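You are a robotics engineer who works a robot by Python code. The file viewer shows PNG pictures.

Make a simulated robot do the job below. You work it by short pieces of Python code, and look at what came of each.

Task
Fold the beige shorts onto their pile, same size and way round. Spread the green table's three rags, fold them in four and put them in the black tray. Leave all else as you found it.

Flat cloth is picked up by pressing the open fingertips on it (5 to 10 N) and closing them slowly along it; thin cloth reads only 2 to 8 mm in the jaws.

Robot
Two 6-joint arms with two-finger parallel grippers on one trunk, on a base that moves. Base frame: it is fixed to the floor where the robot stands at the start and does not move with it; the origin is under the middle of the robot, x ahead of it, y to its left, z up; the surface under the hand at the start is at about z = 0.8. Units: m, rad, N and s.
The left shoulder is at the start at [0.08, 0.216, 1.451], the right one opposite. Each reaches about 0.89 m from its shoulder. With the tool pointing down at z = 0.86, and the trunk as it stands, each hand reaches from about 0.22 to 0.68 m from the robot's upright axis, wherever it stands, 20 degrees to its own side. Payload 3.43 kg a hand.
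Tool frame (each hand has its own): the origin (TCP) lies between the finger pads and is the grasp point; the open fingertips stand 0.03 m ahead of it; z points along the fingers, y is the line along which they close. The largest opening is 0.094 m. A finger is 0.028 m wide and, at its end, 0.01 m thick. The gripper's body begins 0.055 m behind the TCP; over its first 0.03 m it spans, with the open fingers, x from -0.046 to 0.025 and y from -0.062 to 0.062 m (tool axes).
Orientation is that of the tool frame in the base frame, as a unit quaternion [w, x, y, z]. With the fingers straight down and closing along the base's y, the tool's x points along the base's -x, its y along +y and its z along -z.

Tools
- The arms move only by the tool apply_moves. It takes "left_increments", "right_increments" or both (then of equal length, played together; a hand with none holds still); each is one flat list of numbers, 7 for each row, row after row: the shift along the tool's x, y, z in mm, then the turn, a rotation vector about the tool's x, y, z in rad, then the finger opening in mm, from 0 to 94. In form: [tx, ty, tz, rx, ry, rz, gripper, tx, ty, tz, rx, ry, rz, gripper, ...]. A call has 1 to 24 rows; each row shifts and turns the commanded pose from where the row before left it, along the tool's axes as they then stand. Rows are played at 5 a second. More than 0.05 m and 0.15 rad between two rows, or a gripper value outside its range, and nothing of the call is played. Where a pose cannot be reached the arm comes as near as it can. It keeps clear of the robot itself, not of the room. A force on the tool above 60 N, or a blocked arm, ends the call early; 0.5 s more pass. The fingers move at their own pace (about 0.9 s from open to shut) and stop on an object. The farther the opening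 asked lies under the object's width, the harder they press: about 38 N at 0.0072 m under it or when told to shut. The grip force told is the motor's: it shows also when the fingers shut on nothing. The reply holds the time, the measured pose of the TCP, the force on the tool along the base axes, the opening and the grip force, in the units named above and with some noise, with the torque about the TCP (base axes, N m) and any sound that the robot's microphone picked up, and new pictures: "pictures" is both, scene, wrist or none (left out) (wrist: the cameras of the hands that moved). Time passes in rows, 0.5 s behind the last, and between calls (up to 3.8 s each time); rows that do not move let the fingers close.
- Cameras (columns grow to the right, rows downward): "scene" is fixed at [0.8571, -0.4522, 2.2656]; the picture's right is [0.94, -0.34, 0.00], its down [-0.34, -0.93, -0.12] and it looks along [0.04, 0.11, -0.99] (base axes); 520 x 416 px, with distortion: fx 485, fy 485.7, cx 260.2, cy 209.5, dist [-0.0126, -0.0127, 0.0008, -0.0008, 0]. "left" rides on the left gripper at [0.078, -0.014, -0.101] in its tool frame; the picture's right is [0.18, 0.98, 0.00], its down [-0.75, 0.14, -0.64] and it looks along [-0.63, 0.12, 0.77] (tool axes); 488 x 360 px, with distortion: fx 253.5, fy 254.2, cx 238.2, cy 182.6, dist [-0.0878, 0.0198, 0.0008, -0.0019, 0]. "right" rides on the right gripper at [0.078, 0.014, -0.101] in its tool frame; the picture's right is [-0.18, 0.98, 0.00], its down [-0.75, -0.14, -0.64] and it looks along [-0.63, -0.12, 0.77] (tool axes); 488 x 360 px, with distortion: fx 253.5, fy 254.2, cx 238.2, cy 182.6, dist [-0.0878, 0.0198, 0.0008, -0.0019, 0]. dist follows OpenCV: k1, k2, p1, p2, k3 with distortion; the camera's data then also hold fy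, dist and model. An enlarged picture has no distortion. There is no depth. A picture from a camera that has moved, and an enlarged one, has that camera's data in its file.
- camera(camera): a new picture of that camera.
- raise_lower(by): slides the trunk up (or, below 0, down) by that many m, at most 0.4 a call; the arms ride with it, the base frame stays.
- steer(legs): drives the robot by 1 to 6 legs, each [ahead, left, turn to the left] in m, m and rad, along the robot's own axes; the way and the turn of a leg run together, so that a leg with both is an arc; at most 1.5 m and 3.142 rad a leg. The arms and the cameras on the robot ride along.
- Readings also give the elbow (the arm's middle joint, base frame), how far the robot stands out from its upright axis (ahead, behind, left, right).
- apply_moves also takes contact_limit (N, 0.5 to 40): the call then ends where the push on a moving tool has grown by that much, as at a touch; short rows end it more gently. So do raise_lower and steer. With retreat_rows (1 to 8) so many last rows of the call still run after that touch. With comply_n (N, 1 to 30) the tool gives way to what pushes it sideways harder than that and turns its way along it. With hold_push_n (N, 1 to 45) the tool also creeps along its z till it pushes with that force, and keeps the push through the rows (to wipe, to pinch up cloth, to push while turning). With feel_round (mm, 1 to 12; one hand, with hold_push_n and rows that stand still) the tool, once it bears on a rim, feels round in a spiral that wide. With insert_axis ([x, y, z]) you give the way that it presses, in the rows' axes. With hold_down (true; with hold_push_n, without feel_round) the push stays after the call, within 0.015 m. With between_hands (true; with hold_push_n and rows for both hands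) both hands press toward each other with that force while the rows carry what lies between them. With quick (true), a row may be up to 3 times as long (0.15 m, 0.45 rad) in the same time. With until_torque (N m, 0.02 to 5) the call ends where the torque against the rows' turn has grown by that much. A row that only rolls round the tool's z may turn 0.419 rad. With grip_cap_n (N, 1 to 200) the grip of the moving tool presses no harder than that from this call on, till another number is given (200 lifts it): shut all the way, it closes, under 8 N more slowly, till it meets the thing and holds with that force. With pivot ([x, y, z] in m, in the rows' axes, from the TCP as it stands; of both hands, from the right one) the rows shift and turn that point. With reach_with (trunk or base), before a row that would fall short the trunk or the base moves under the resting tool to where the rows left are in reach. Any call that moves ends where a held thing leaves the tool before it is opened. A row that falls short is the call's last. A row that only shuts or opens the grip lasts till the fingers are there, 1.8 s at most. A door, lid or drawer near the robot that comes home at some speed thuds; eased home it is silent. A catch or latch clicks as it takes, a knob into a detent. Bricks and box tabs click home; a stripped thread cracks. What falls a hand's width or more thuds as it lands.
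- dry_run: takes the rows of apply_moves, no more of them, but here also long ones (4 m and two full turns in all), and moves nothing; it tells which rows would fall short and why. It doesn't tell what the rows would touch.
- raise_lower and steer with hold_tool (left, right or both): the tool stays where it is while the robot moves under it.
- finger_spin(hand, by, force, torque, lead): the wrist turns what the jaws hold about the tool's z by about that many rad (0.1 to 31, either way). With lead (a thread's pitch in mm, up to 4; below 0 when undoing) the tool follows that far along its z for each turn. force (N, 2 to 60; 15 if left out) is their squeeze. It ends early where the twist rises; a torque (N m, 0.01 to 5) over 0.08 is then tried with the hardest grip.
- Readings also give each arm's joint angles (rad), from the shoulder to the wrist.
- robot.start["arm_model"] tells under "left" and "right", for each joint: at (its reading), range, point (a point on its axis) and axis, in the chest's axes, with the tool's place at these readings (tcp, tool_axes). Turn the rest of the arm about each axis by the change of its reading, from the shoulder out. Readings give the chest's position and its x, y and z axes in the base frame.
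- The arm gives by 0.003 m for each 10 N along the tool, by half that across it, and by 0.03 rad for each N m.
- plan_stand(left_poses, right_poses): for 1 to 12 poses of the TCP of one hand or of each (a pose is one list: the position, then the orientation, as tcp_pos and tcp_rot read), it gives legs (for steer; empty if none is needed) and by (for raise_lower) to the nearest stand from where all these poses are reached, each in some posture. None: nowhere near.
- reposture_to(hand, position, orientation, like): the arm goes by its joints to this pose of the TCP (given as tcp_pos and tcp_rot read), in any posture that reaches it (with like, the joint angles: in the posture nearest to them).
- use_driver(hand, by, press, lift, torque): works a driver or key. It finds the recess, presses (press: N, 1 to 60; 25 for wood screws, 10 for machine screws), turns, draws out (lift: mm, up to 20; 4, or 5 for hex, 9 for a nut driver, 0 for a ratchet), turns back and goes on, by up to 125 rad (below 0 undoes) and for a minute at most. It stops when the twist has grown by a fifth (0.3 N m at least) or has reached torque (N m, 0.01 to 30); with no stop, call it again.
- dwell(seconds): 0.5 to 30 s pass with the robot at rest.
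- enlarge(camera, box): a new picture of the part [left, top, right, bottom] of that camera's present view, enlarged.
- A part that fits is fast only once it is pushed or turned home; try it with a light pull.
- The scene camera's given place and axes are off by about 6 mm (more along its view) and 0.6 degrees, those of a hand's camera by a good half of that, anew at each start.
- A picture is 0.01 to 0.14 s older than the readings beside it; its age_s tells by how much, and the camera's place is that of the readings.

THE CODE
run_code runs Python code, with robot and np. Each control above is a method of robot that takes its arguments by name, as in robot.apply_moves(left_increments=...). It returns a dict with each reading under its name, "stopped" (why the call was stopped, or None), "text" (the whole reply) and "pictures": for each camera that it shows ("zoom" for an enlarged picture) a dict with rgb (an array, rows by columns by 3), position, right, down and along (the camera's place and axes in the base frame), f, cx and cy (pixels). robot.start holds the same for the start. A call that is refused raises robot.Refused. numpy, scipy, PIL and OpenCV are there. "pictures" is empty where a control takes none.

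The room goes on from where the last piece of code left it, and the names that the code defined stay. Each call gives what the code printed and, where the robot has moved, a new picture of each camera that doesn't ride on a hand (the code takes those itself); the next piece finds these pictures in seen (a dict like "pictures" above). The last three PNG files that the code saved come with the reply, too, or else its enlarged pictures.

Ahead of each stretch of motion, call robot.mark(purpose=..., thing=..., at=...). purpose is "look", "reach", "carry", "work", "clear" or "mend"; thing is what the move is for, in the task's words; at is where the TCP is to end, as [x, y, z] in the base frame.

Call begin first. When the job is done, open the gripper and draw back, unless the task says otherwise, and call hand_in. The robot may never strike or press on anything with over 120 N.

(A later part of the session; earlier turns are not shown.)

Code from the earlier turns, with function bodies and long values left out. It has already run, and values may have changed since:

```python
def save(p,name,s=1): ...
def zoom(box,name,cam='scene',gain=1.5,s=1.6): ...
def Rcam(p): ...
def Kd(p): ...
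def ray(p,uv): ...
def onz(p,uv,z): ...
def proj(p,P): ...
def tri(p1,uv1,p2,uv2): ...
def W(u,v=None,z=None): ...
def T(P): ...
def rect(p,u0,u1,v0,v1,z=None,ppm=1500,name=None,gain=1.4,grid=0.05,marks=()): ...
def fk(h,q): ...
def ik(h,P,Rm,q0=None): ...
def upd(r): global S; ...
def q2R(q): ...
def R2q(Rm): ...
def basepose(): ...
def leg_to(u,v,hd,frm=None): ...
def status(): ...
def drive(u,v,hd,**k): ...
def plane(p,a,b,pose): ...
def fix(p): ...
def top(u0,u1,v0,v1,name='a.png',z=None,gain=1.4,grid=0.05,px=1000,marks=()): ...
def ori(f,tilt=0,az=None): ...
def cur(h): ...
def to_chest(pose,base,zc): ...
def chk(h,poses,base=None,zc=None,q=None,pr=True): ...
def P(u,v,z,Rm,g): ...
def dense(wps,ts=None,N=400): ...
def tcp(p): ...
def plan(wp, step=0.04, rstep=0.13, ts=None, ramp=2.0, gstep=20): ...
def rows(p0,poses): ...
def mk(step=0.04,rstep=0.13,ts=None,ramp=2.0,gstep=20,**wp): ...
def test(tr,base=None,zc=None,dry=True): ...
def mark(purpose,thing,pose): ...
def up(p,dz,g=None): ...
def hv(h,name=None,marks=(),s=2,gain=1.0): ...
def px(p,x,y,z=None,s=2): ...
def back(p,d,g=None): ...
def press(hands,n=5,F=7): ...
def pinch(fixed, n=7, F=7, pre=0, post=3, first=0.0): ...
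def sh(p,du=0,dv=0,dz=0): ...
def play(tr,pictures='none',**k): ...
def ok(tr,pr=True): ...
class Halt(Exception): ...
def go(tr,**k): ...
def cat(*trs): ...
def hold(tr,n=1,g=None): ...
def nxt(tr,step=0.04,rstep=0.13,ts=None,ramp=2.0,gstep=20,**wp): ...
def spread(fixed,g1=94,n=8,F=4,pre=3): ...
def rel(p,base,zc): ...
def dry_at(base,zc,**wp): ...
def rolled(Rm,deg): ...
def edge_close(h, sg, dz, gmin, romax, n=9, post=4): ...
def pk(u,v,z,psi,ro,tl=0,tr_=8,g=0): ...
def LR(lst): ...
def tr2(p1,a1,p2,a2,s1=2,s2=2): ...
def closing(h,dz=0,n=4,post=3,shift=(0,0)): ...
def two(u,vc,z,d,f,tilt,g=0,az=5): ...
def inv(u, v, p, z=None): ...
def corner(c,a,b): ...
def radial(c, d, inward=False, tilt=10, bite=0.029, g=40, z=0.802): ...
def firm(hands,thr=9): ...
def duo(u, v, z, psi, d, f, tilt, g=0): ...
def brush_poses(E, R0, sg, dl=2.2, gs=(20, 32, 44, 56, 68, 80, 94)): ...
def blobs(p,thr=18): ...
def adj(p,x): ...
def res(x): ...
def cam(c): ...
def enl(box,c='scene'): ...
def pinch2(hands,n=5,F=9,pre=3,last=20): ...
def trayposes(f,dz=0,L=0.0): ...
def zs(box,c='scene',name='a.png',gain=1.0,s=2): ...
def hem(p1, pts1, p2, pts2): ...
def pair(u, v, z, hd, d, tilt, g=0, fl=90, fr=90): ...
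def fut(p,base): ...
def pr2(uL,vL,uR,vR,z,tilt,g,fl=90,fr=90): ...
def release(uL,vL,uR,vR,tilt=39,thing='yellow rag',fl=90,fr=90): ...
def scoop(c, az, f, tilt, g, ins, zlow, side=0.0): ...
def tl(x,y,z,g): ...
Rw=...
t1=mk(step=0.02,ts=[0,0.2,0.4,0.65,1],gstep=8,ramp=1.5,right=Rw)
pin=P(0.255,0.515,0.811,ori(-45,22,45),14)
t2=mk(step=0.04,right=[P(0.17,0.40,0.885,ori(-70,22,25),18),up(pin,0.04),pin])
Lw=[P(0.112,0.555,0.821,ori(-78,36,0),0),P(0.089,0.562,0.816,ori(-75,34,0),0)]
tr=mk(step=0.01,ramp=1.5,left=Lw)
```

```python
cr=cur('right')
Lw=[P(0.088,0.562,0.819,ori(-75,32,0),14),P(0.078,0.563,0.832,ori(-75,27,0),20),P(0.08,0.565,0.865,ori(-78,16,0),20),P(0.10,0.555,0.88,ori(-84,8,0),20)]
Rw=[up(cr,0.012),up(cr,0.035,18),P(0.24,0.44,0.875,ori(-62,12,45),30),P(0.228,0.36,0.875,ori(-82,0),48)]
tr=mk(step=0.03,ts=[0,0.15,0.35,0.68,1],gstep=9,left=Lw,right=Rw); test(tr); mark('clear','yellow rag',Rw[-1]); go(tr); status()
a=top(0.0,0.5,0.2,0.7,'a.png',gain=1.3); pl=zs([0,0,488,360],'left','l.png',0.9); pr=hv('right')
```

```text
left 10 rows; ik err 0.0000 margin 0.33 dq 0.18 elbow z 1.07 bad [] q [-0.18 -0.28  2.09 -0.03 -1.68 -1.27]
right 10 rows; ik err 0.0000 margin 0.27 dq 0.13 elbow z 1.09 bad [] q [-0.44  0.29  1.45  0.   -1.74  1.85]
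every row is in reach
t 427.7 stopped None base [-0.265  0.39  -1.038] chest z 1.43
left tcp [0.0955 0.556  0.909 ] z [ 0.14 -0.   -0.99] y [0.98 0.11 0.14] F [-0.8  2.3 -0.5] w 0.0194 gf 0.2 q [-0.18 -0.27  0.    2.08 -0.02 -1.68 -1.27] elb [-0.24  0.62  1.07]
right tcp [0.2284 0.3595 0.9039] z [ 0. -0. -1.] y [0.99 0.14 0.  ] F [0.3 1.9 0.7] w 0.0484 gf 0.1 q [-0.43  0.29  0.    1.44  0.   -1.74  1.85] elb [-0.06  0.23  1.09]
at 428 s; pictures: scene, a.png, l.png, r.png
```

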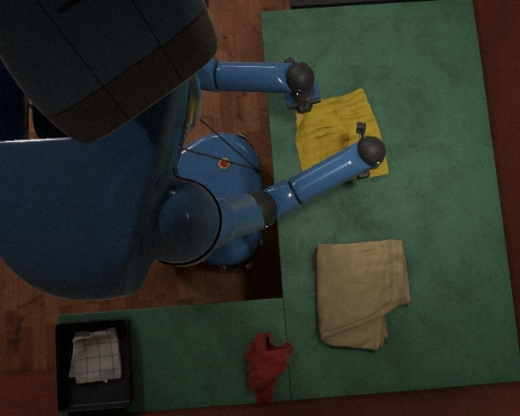

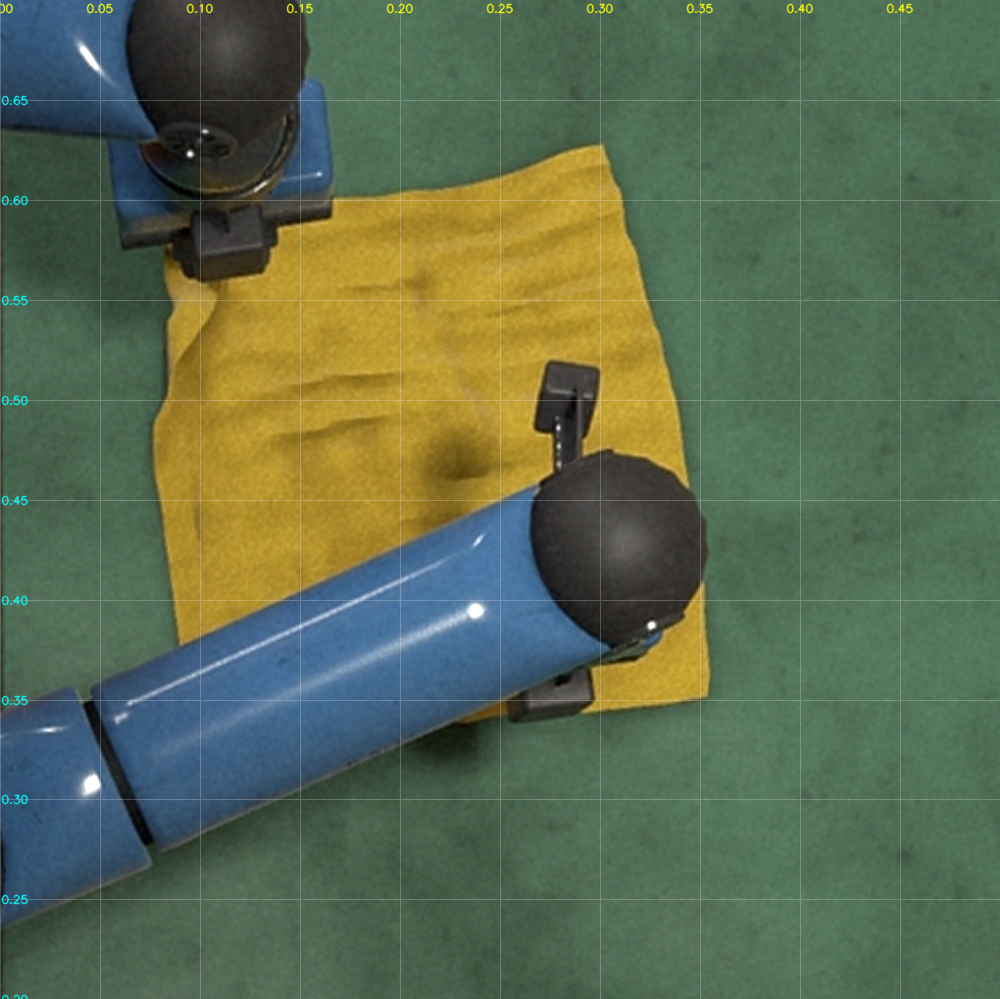

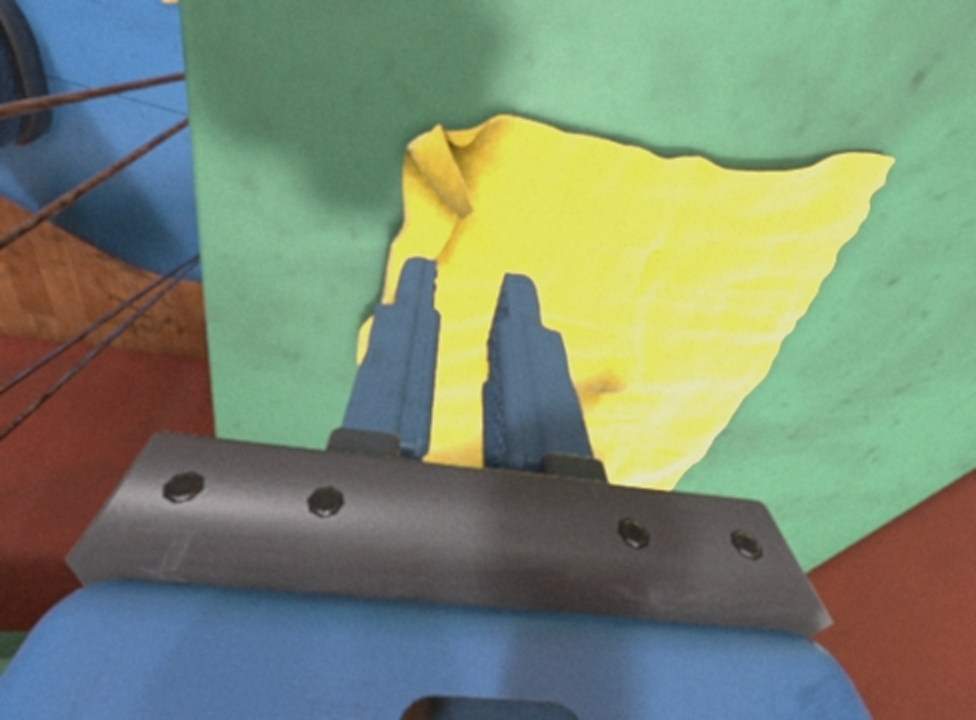

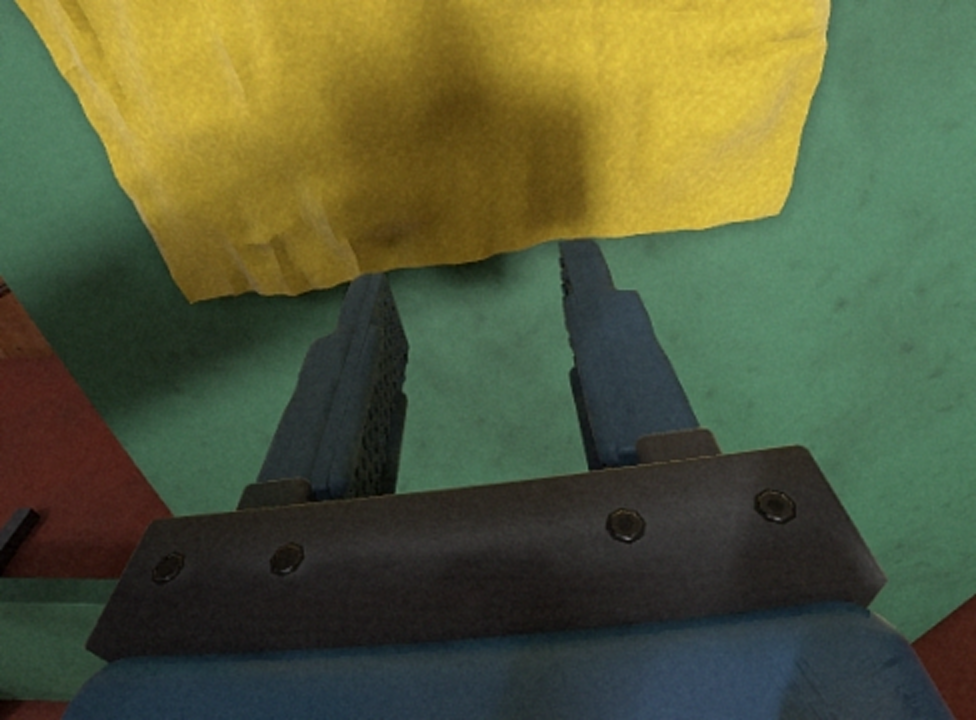

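```python
print([px(pl,*q,z=0.808).tolist() for q in [(470,212),(440,125),(408,148),(500,115),(440,262),(390,270)]])
bp=brush_poses((0.146,0.563,0.8045),ori(-88,0),-1)
tr=mk(step=0.03,left=[up(bp[0],0.03),bp[0]]); mark('mend','yellow rag',bp[-1]); go(tr)
play({'left':[bp[0]]*4+bp[1:]},hold_push_n=4); status()
a=top(0.0,0.5,0.2,0.7,'a.png',gain=1.3); pl=zs([0,0,488,360],'left','l.png',0.9)
```

```text
[[0.1088, 0.562, 0.808], [0.0879, 0.592, 0.808], [0.0779, 0.5809, 0.808], [0.1091, 0.6013, 0.808], [0.102, 0.5357, 0.808], [0.0804, 0.5266, 0.808]]
t 431.4 stopped None base [-0.265  0.39  -1.038] chest z 1.43
left tcp [0.0989 0.5612 0.8327] z [-0.02  0.   -1.  ] y [ 1.    0.04 -0.02] F [-0.9  1.   1.3] w 0.0937 gf 0.1 q [-0.14 -0.18  0.    1.77  0.   -1.62 -1.38] elb [-0.21  0.61  1.07]
right tcp [0.2286 0.3597 0.9035] z [-0. -0. -1.] y [ 0.99  0.14 -0.  ] F [-0.2  1.6 -1.7] w 0.0484 gf 0.0 q [-0.43  0.29  0.    1.44  0.   -1.74  1.85] elb [-0.06  0.23  1.09]
at 432 s; pictures: scene, a.png, l.png
```

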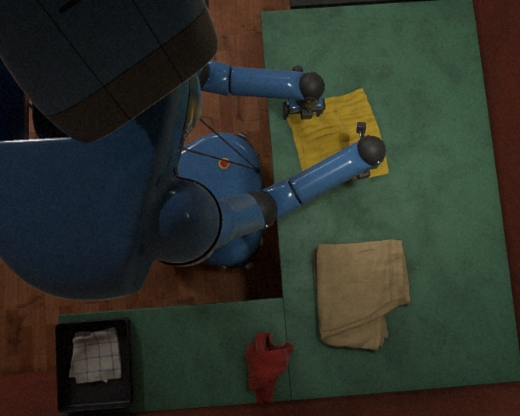

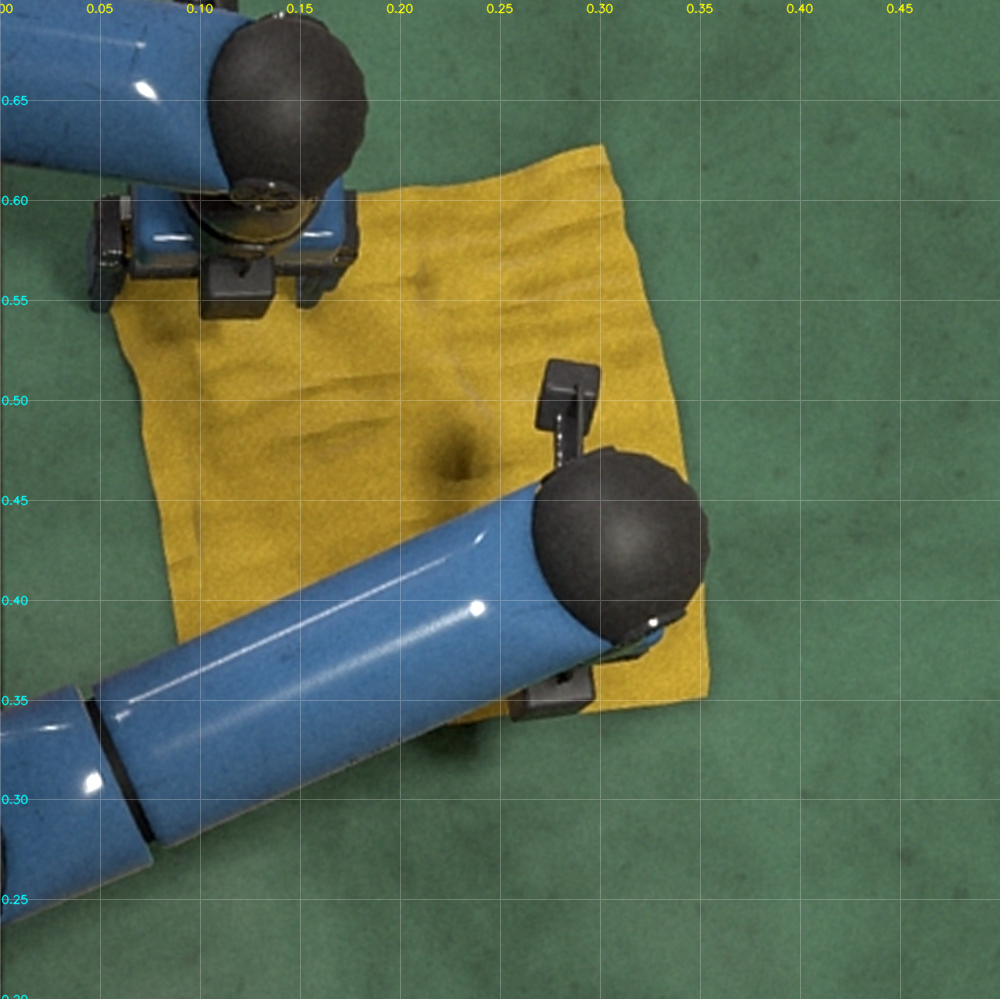

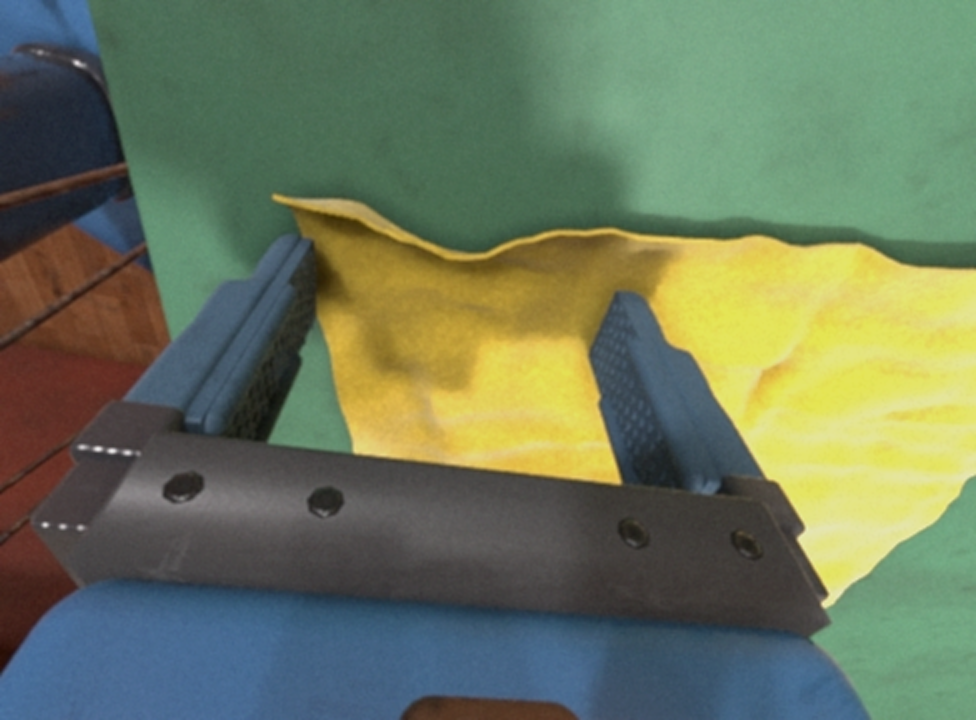

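```python
cl=cur('left')
tr=mk(step=0.03,left=[up(cl,0.028,90),P(0.178,0.583,0.868,ori(-79,0),52)]); mark('reach','yellow rag',tr['left'][-1]); go(tr); status()
a=top(0.0,0.5,0.2,0.7,'a.png',gain=1.3); pl=zs([0,0,488,360],'left','l.png',0.9); pr=hv('right')
```

```text
t 433.2 stopped None base [-0.265  0.39  -1.038] chest z 1.43
left tcp [0.1779 0.5833 0.8969] z [-0.   -0.01 -1.  ] y [ 0.98  0.19 -0.01] F [-0.   0.1 -0.4] w 0.0516 gf 0.0 q [-0.04  0.02  0.    1.77  0.01 -1.8  -1.32] elb [-0.14  0.6   1.07]
right tcp [0.2286 0.3597 0.9035] z [-0. -0. -1.] y [ 0.99  0.14 -0.  ] F [ 0.4  2.1 -2.1] w 0.0484 gf 0.1 q [-0.43  0.29  0.    1.44 -0.   -1.74  1.85] elb [-0.06  0.23  1.09]
at 433 s; pictures: scene, a.png, l.png, r.png
```

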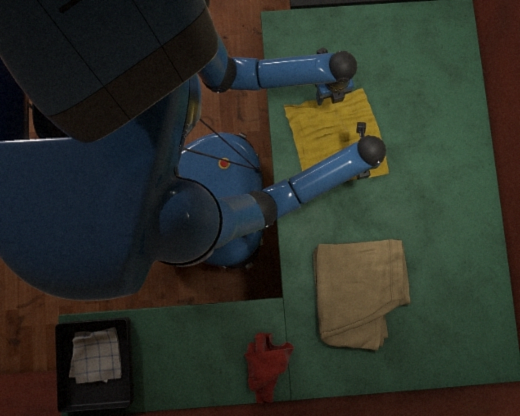

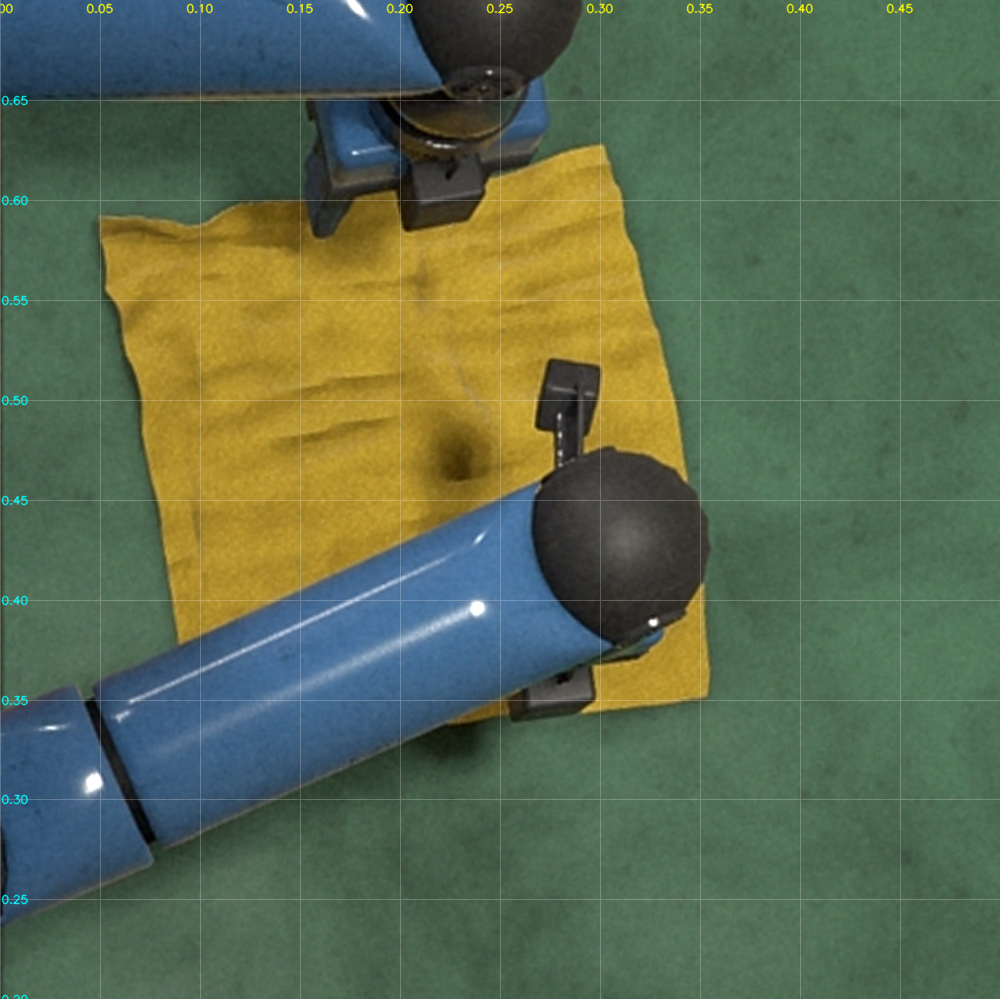

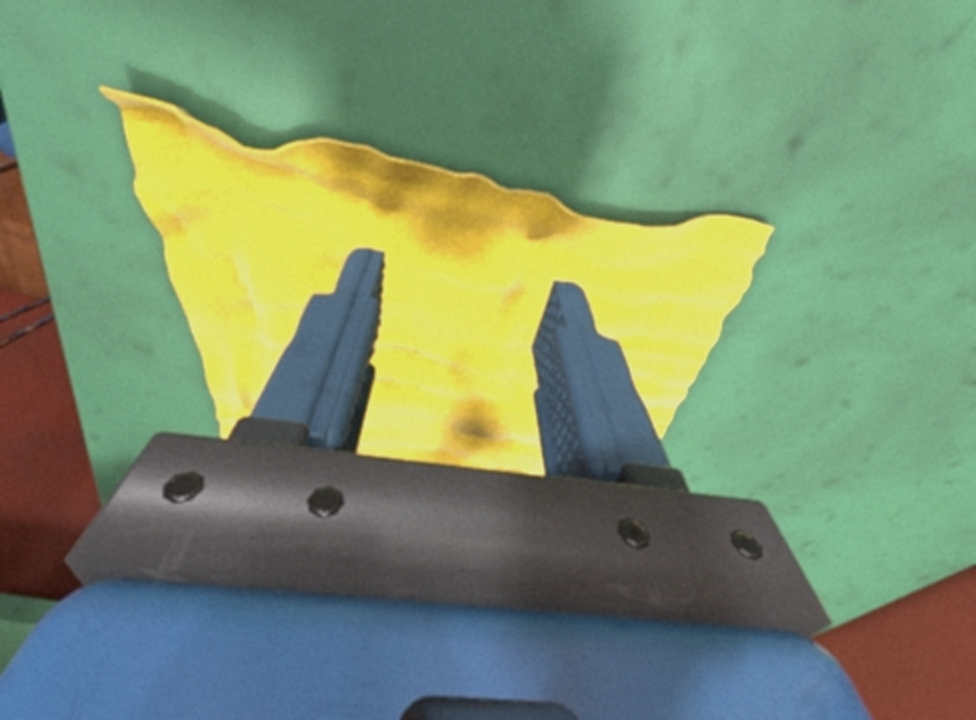

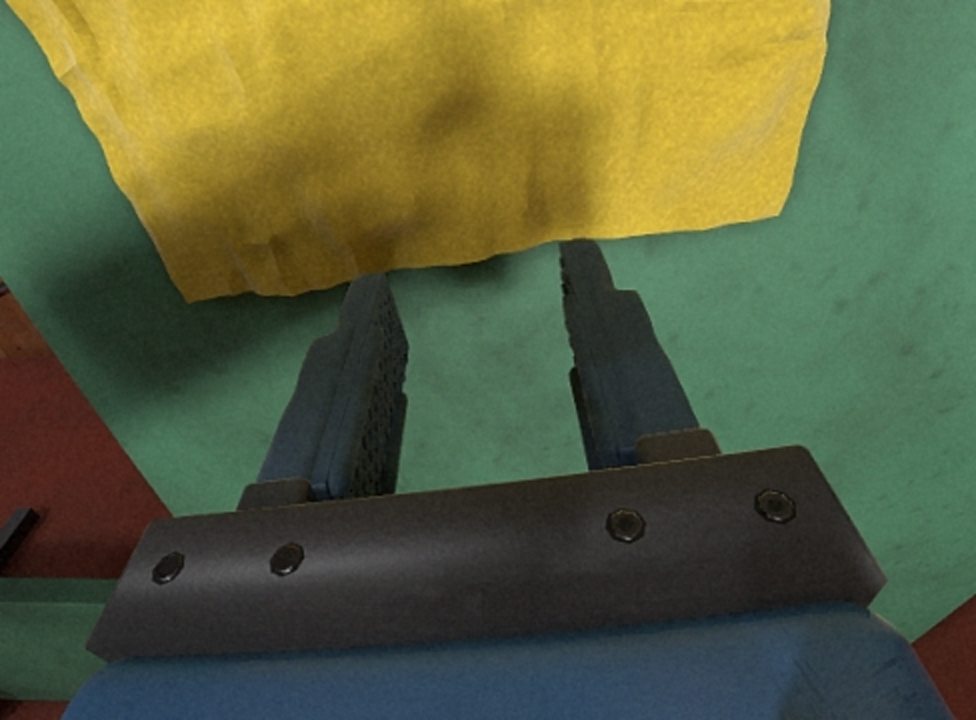

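```python
NL,FL,ML=px(pl,101,88,0.815),px(pl,774,229,0.805),px(pl,470,175,0.806); NR,FR,MR=px(pr,190,302,0.803),px(pr,779,214,0.803),px(pr,470,261,0.803)
print(NL,FL,ML,NR,FR,MR)
mL=np.array([(0.049+0.302)/2-0.002,0.604]); mR=np.array([(NR[0]+FR[0])/2,MR[1]])
print(mL,mR)
```

```text
[0.0443 0.5915 0.815 ] [0.2959 0.6318 0.805 ] [0.1698 0.6069 0.806 ] [0.0929 0.3232 0.803 ] [0.3509 0.3546 0.803 ] [0.223  0.3371 0.803 ]
[0.1735 0.604 ] [0.2219 0.3371]
at 433 s; pictures: none, as the robot has not moved
```

```python
g=pr2(0.173,0.5845,0.218,0.3586,0.8045,0,52,-79,-79)
mark('reach','yellow rag',g[1]); go(mk(step=0.025,**LR([g])))
mark('work','yellow rag',up(g[1],-0.003))
pinch2(['left','right'],n=8,F=9,pre=3,last=16); firm(['left','right'])
a=top(0.0,0.5,0.2,0.7,'a.png',gain=1.3); pr=hv('right'); pl=zs([0,0,488,360],'left','l.png',0.9)
```

```text
>> None {'left': (0.0023, 38.0, [0.1736, 0.5841, 0.8015], [-0.8, 1.3, 10.3]), 'right': (0.0055, 4.0, [0.219, 0.3593, 0.8016], [-2.4, 0.3, 9.2])} 442.7
firm {'left': (0.0023, 37.5), 'right': (0.0026, 19.7)} 449.2
at 449 s; pictures: scene, a.png, r.png, l.png
```

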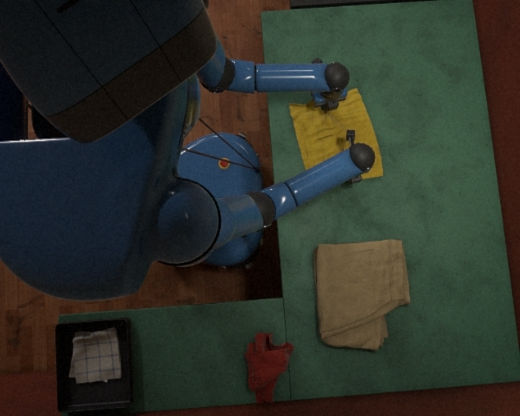

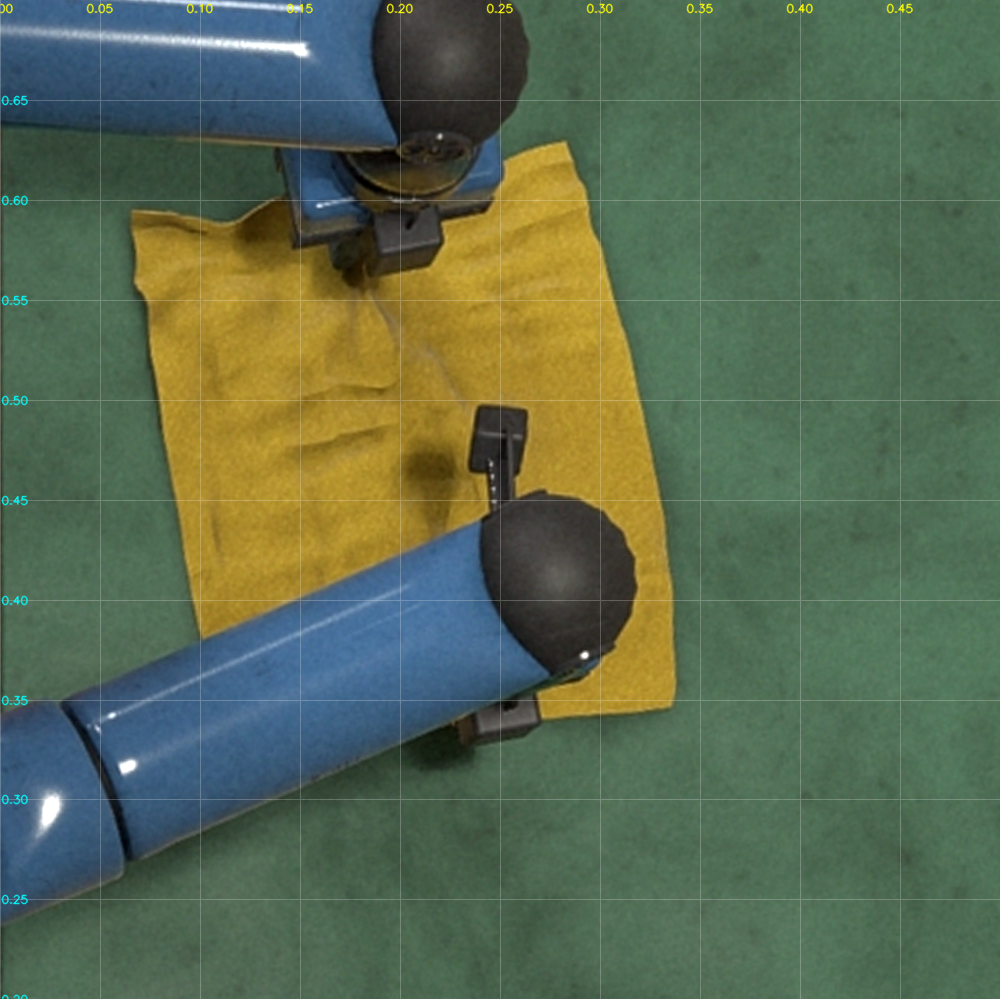

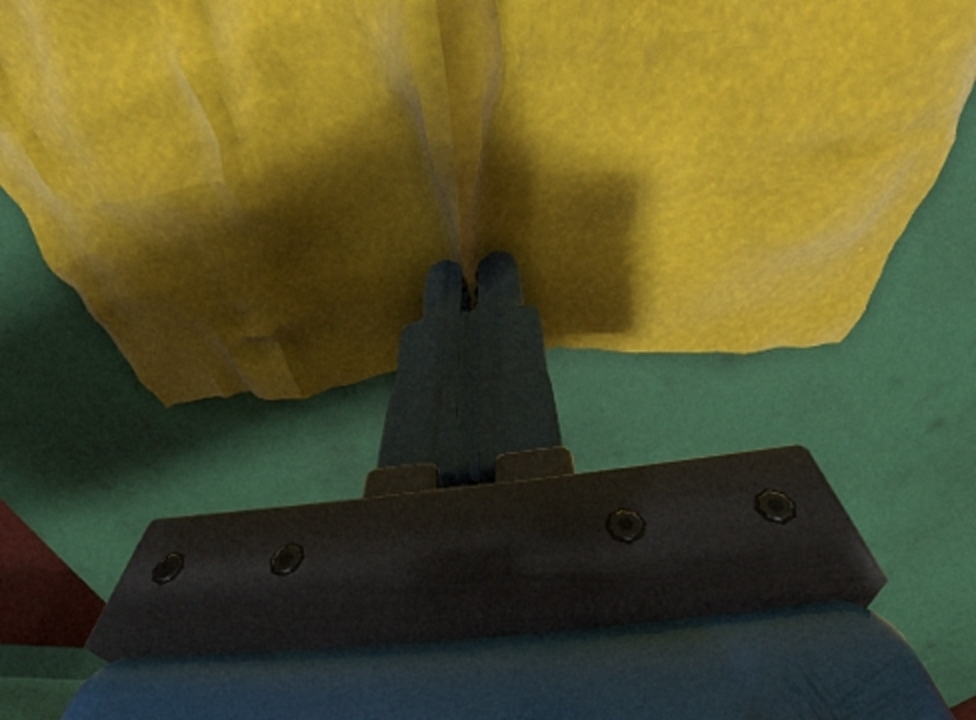

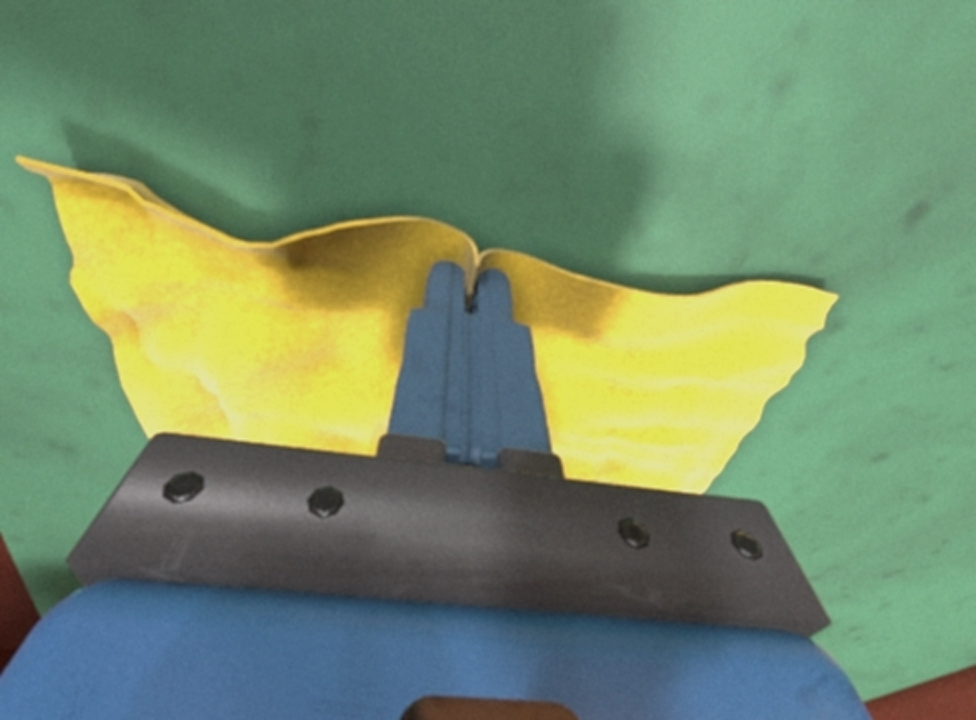

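```python
vc=0.44; d=0.234; F=dict(fl=-90,fr=-90)
w=[pr2(0.182,0.583,0.224,0.356,0.865,3,0,-80,-80),pr2(0.235,0.57,0.255,0.338,0.935,10,0,-85,-85),pair(0.30,vc,0.942,0,d,18,**F)]
mark('work','yellow rag',w[-1][1]); go(mk(step=0.025,**LR(w))); status()
pr=hv('right'); pl=zs([0,0,488,360],'left','l.png',0.9)
```

```text
t 452.0 stopped None base [-0.265  0.39  -1.038] chest z 1.43
left tcp [0.2906 0.5577 0.9671] z [ 0.31 -0.01 -0.95] y [ 0.95 -0.    0.31] F [ 0.1  1.5 -0.8] w 0.0023 gf 37.8 q [-0.1   0.19  0.    1.75 -0.03 -1.63 -1.47] elb [-0.08  0.59  1.08]
right tcp [0.289  0.3217 0.9657] z [ 0.31  0.   -0.95] y [ 0.95 -0.01  0.31] F [-0.   0.8  0.6] w 0.0026 gf 19.4 q [-0.35  0.27  0.    1.64 -0.1  -1.61  1.9 ] elb [-0.07  0.22  1.09]
at 453 s; pictures: scene, r.png, l.png
```

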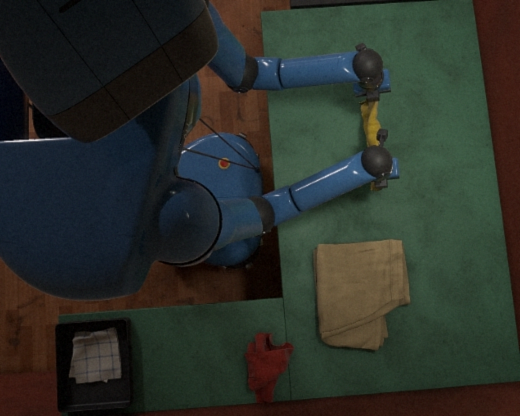

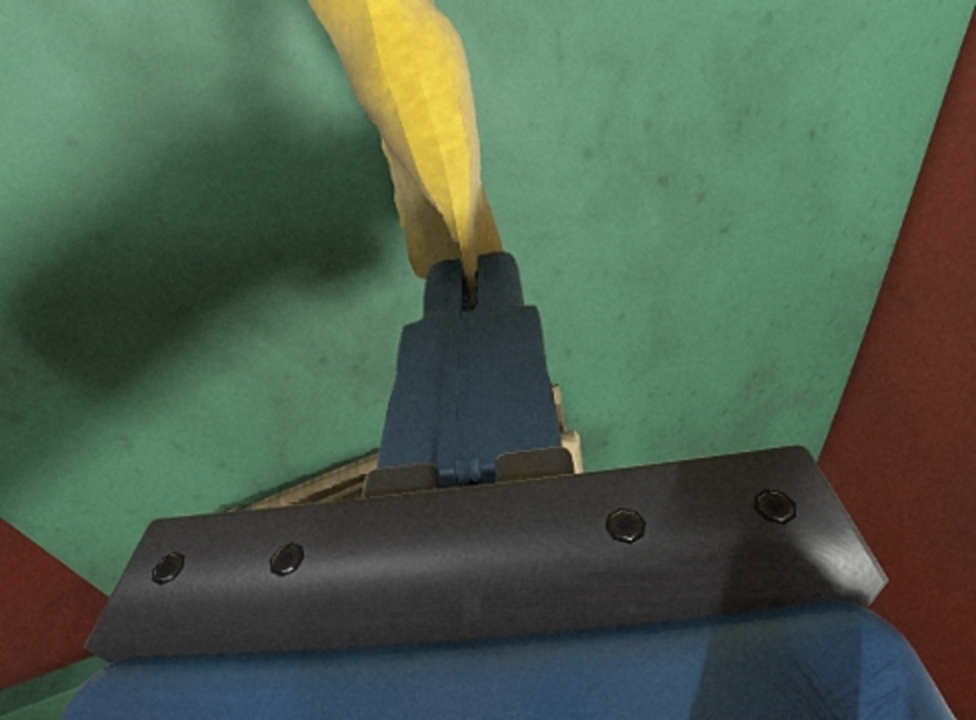

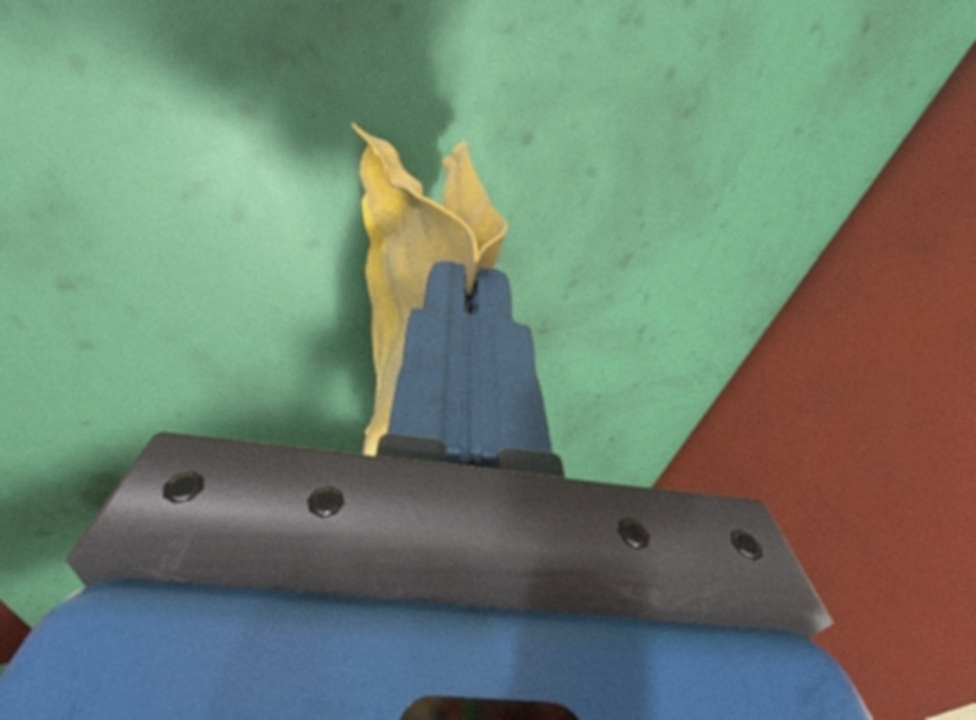

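```python
d=0.237
w=[pair(0.282,vc,0.914,0,d,22,**F),pair(0.228,vc,0.888,0,d,28,**F),pair(0.176,vc,0.842,0,d,35,**F),pair(0.146,vc,0.813,0,d,39,**F)]
tr=mk(step=0.022,**LR(w)); mark('work','yellow rag',w[-1][1]); go(tr); status()
a=top(0.0,0.45,0.22,0.67,'a.png',gain=1.3); pr=hv('right'); pl=zs([0,0,488,360],'left','l.png',0.9)
```

```text
t 455.8 stopped None base [-0.265  0.39  -1.038] chest z 1.43
left tcp [0.1268 0.5584 0.8366] z [ 0.63 -0.   -0.78] y [0.78 0.   0.63] F [-0.9  0.8 -1.1] w 0.0023 gf 38.2 q [-0.23 -0.43  0.    1.84 -0.23 -0.76 -1.21] elb [-0.3   0.64  1.09]
right tcp [0.1274 0.3212 0.8352] z [ 0.63  0.   -0.78] y [0.78 0.   0.63] F [ 1.6  0.2 -0.8] w 0.0026 gf 18.6 q [-0.67 -0.3   0.    1.74 -0.5  -0.93  2.42] elb [-0.25  0.13  1.07]
at 456 s; pictures: scene, a.png, r.png, l.png
```

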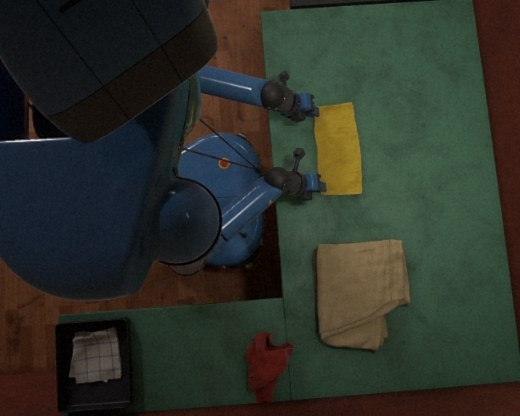

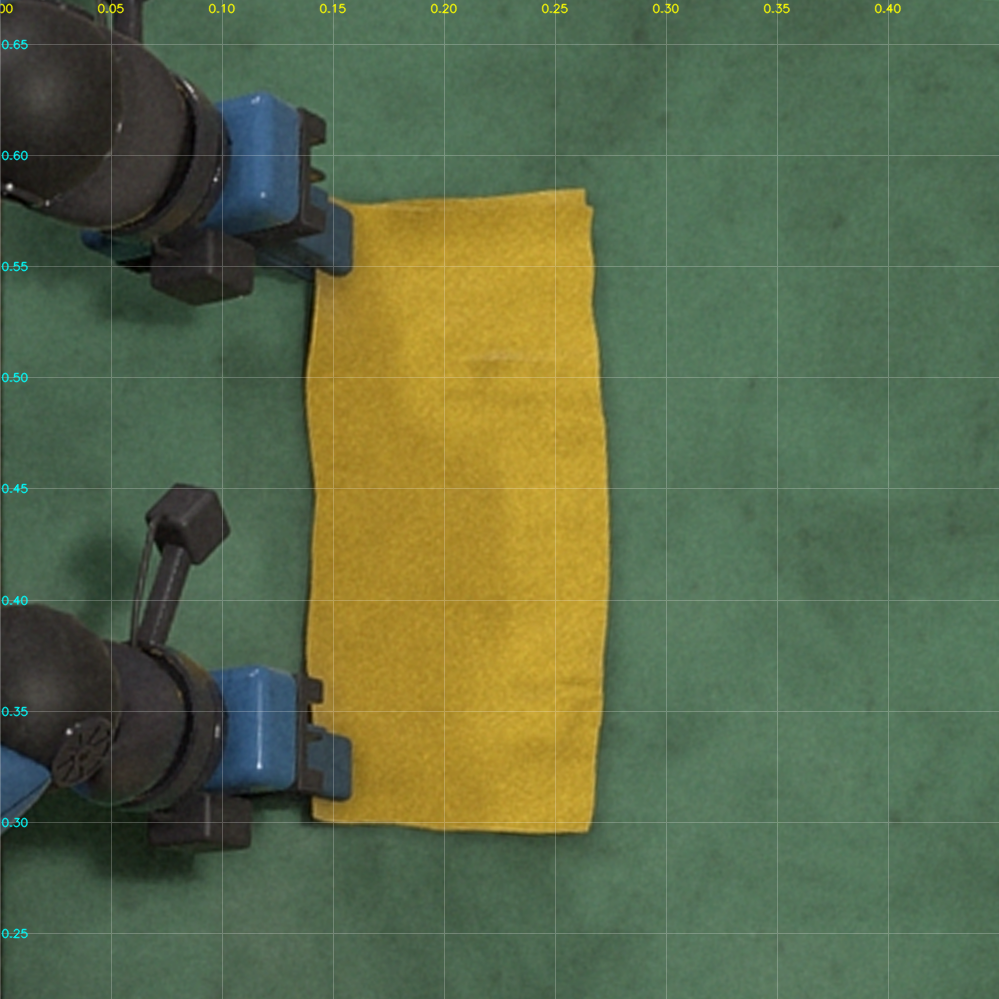

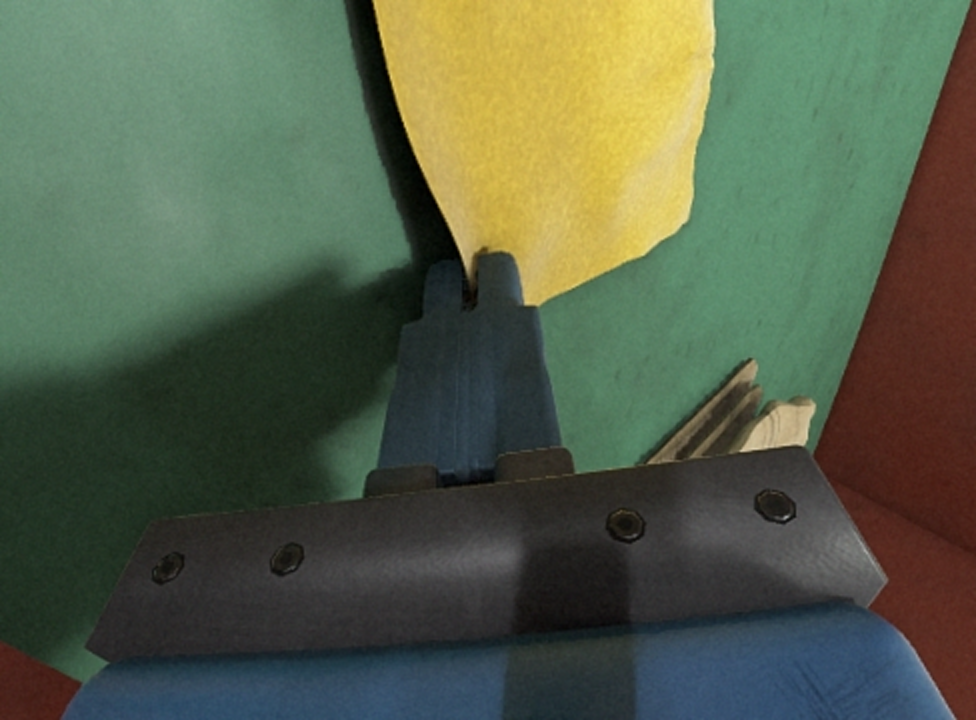

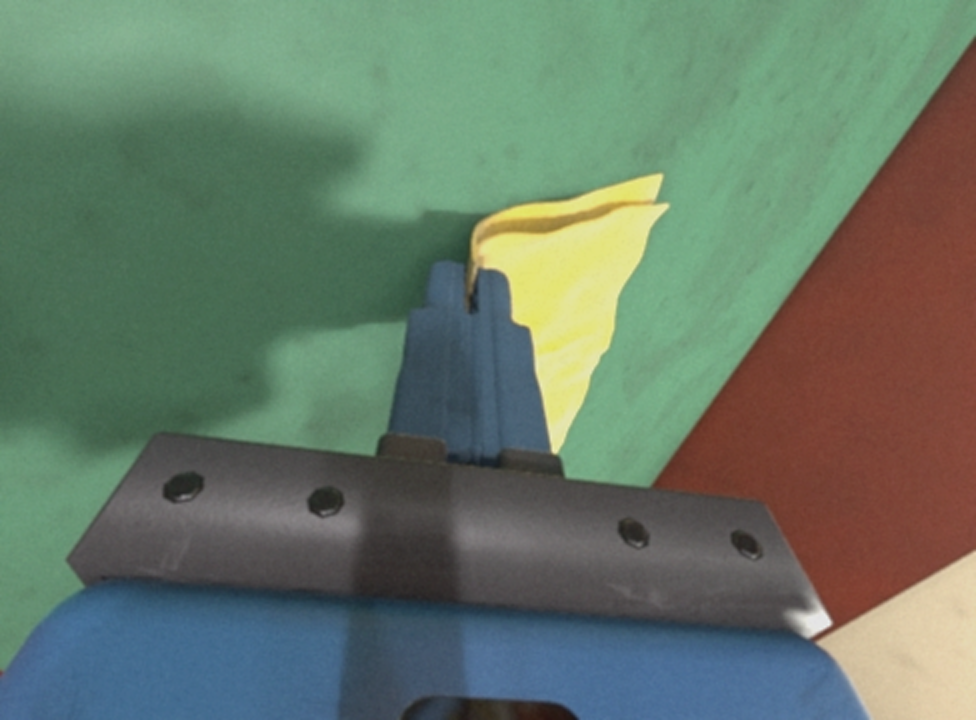

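```python
release(0.146,0.5585,0.146,0.3215,**F)
Lw=[P(0.10,0.60,0.90,ori(-65,20,-10),30),P(0.13,0.635,0.96,ori(-35,18,-25),36)]
Rw=[P(0.14,0.385,0.885,ori(-42,10,0),54),P(0.203,0.44,0.852,ori(0,0),76)]
tr=mk(step=0.04,rstep=0.14,left=Lw,right=Rw); mark('reach','yellow rag',Rw[-1]); go(tr); status()
a=top(0.0,0.45,0.22,0.67,'a.png',gain=1.3); pr=hv('right',marks=[(0.203,0.44,0.804)]); pl=zs([0,0,488,360],'left','l.png',0.9)
```

```text
t 461.0 stopped None base [-0.265  0.39  -1.038] chest z 1.43
left tcp [0.1216 0.6395 0.9883] z [ 0.28 -0.13 -0.95] y [0.57 0.82 0.05] F [-1.9  0.9  0.2] w 0.0365 gf 0.0 q [ 0.26 -0.22  0.    2.27  0.2  -1.8  -0.78] elb [-0.23  0.6   1.07]
right tcp [0.2026 0.4402 0.8814] z [ 0.   -0.01 -1.  ] y [-0.    1.   -0.01] F [ 0.1  0.2 -0.6] w 0.0745 gf 0.1 q [-0.61  0.34  0.    1.3  -0.   -1.64  0.59] elb [-0.06  0.26  1.1 ]
at 461 s; pictures: scene, a.png, r.png, l.png
```

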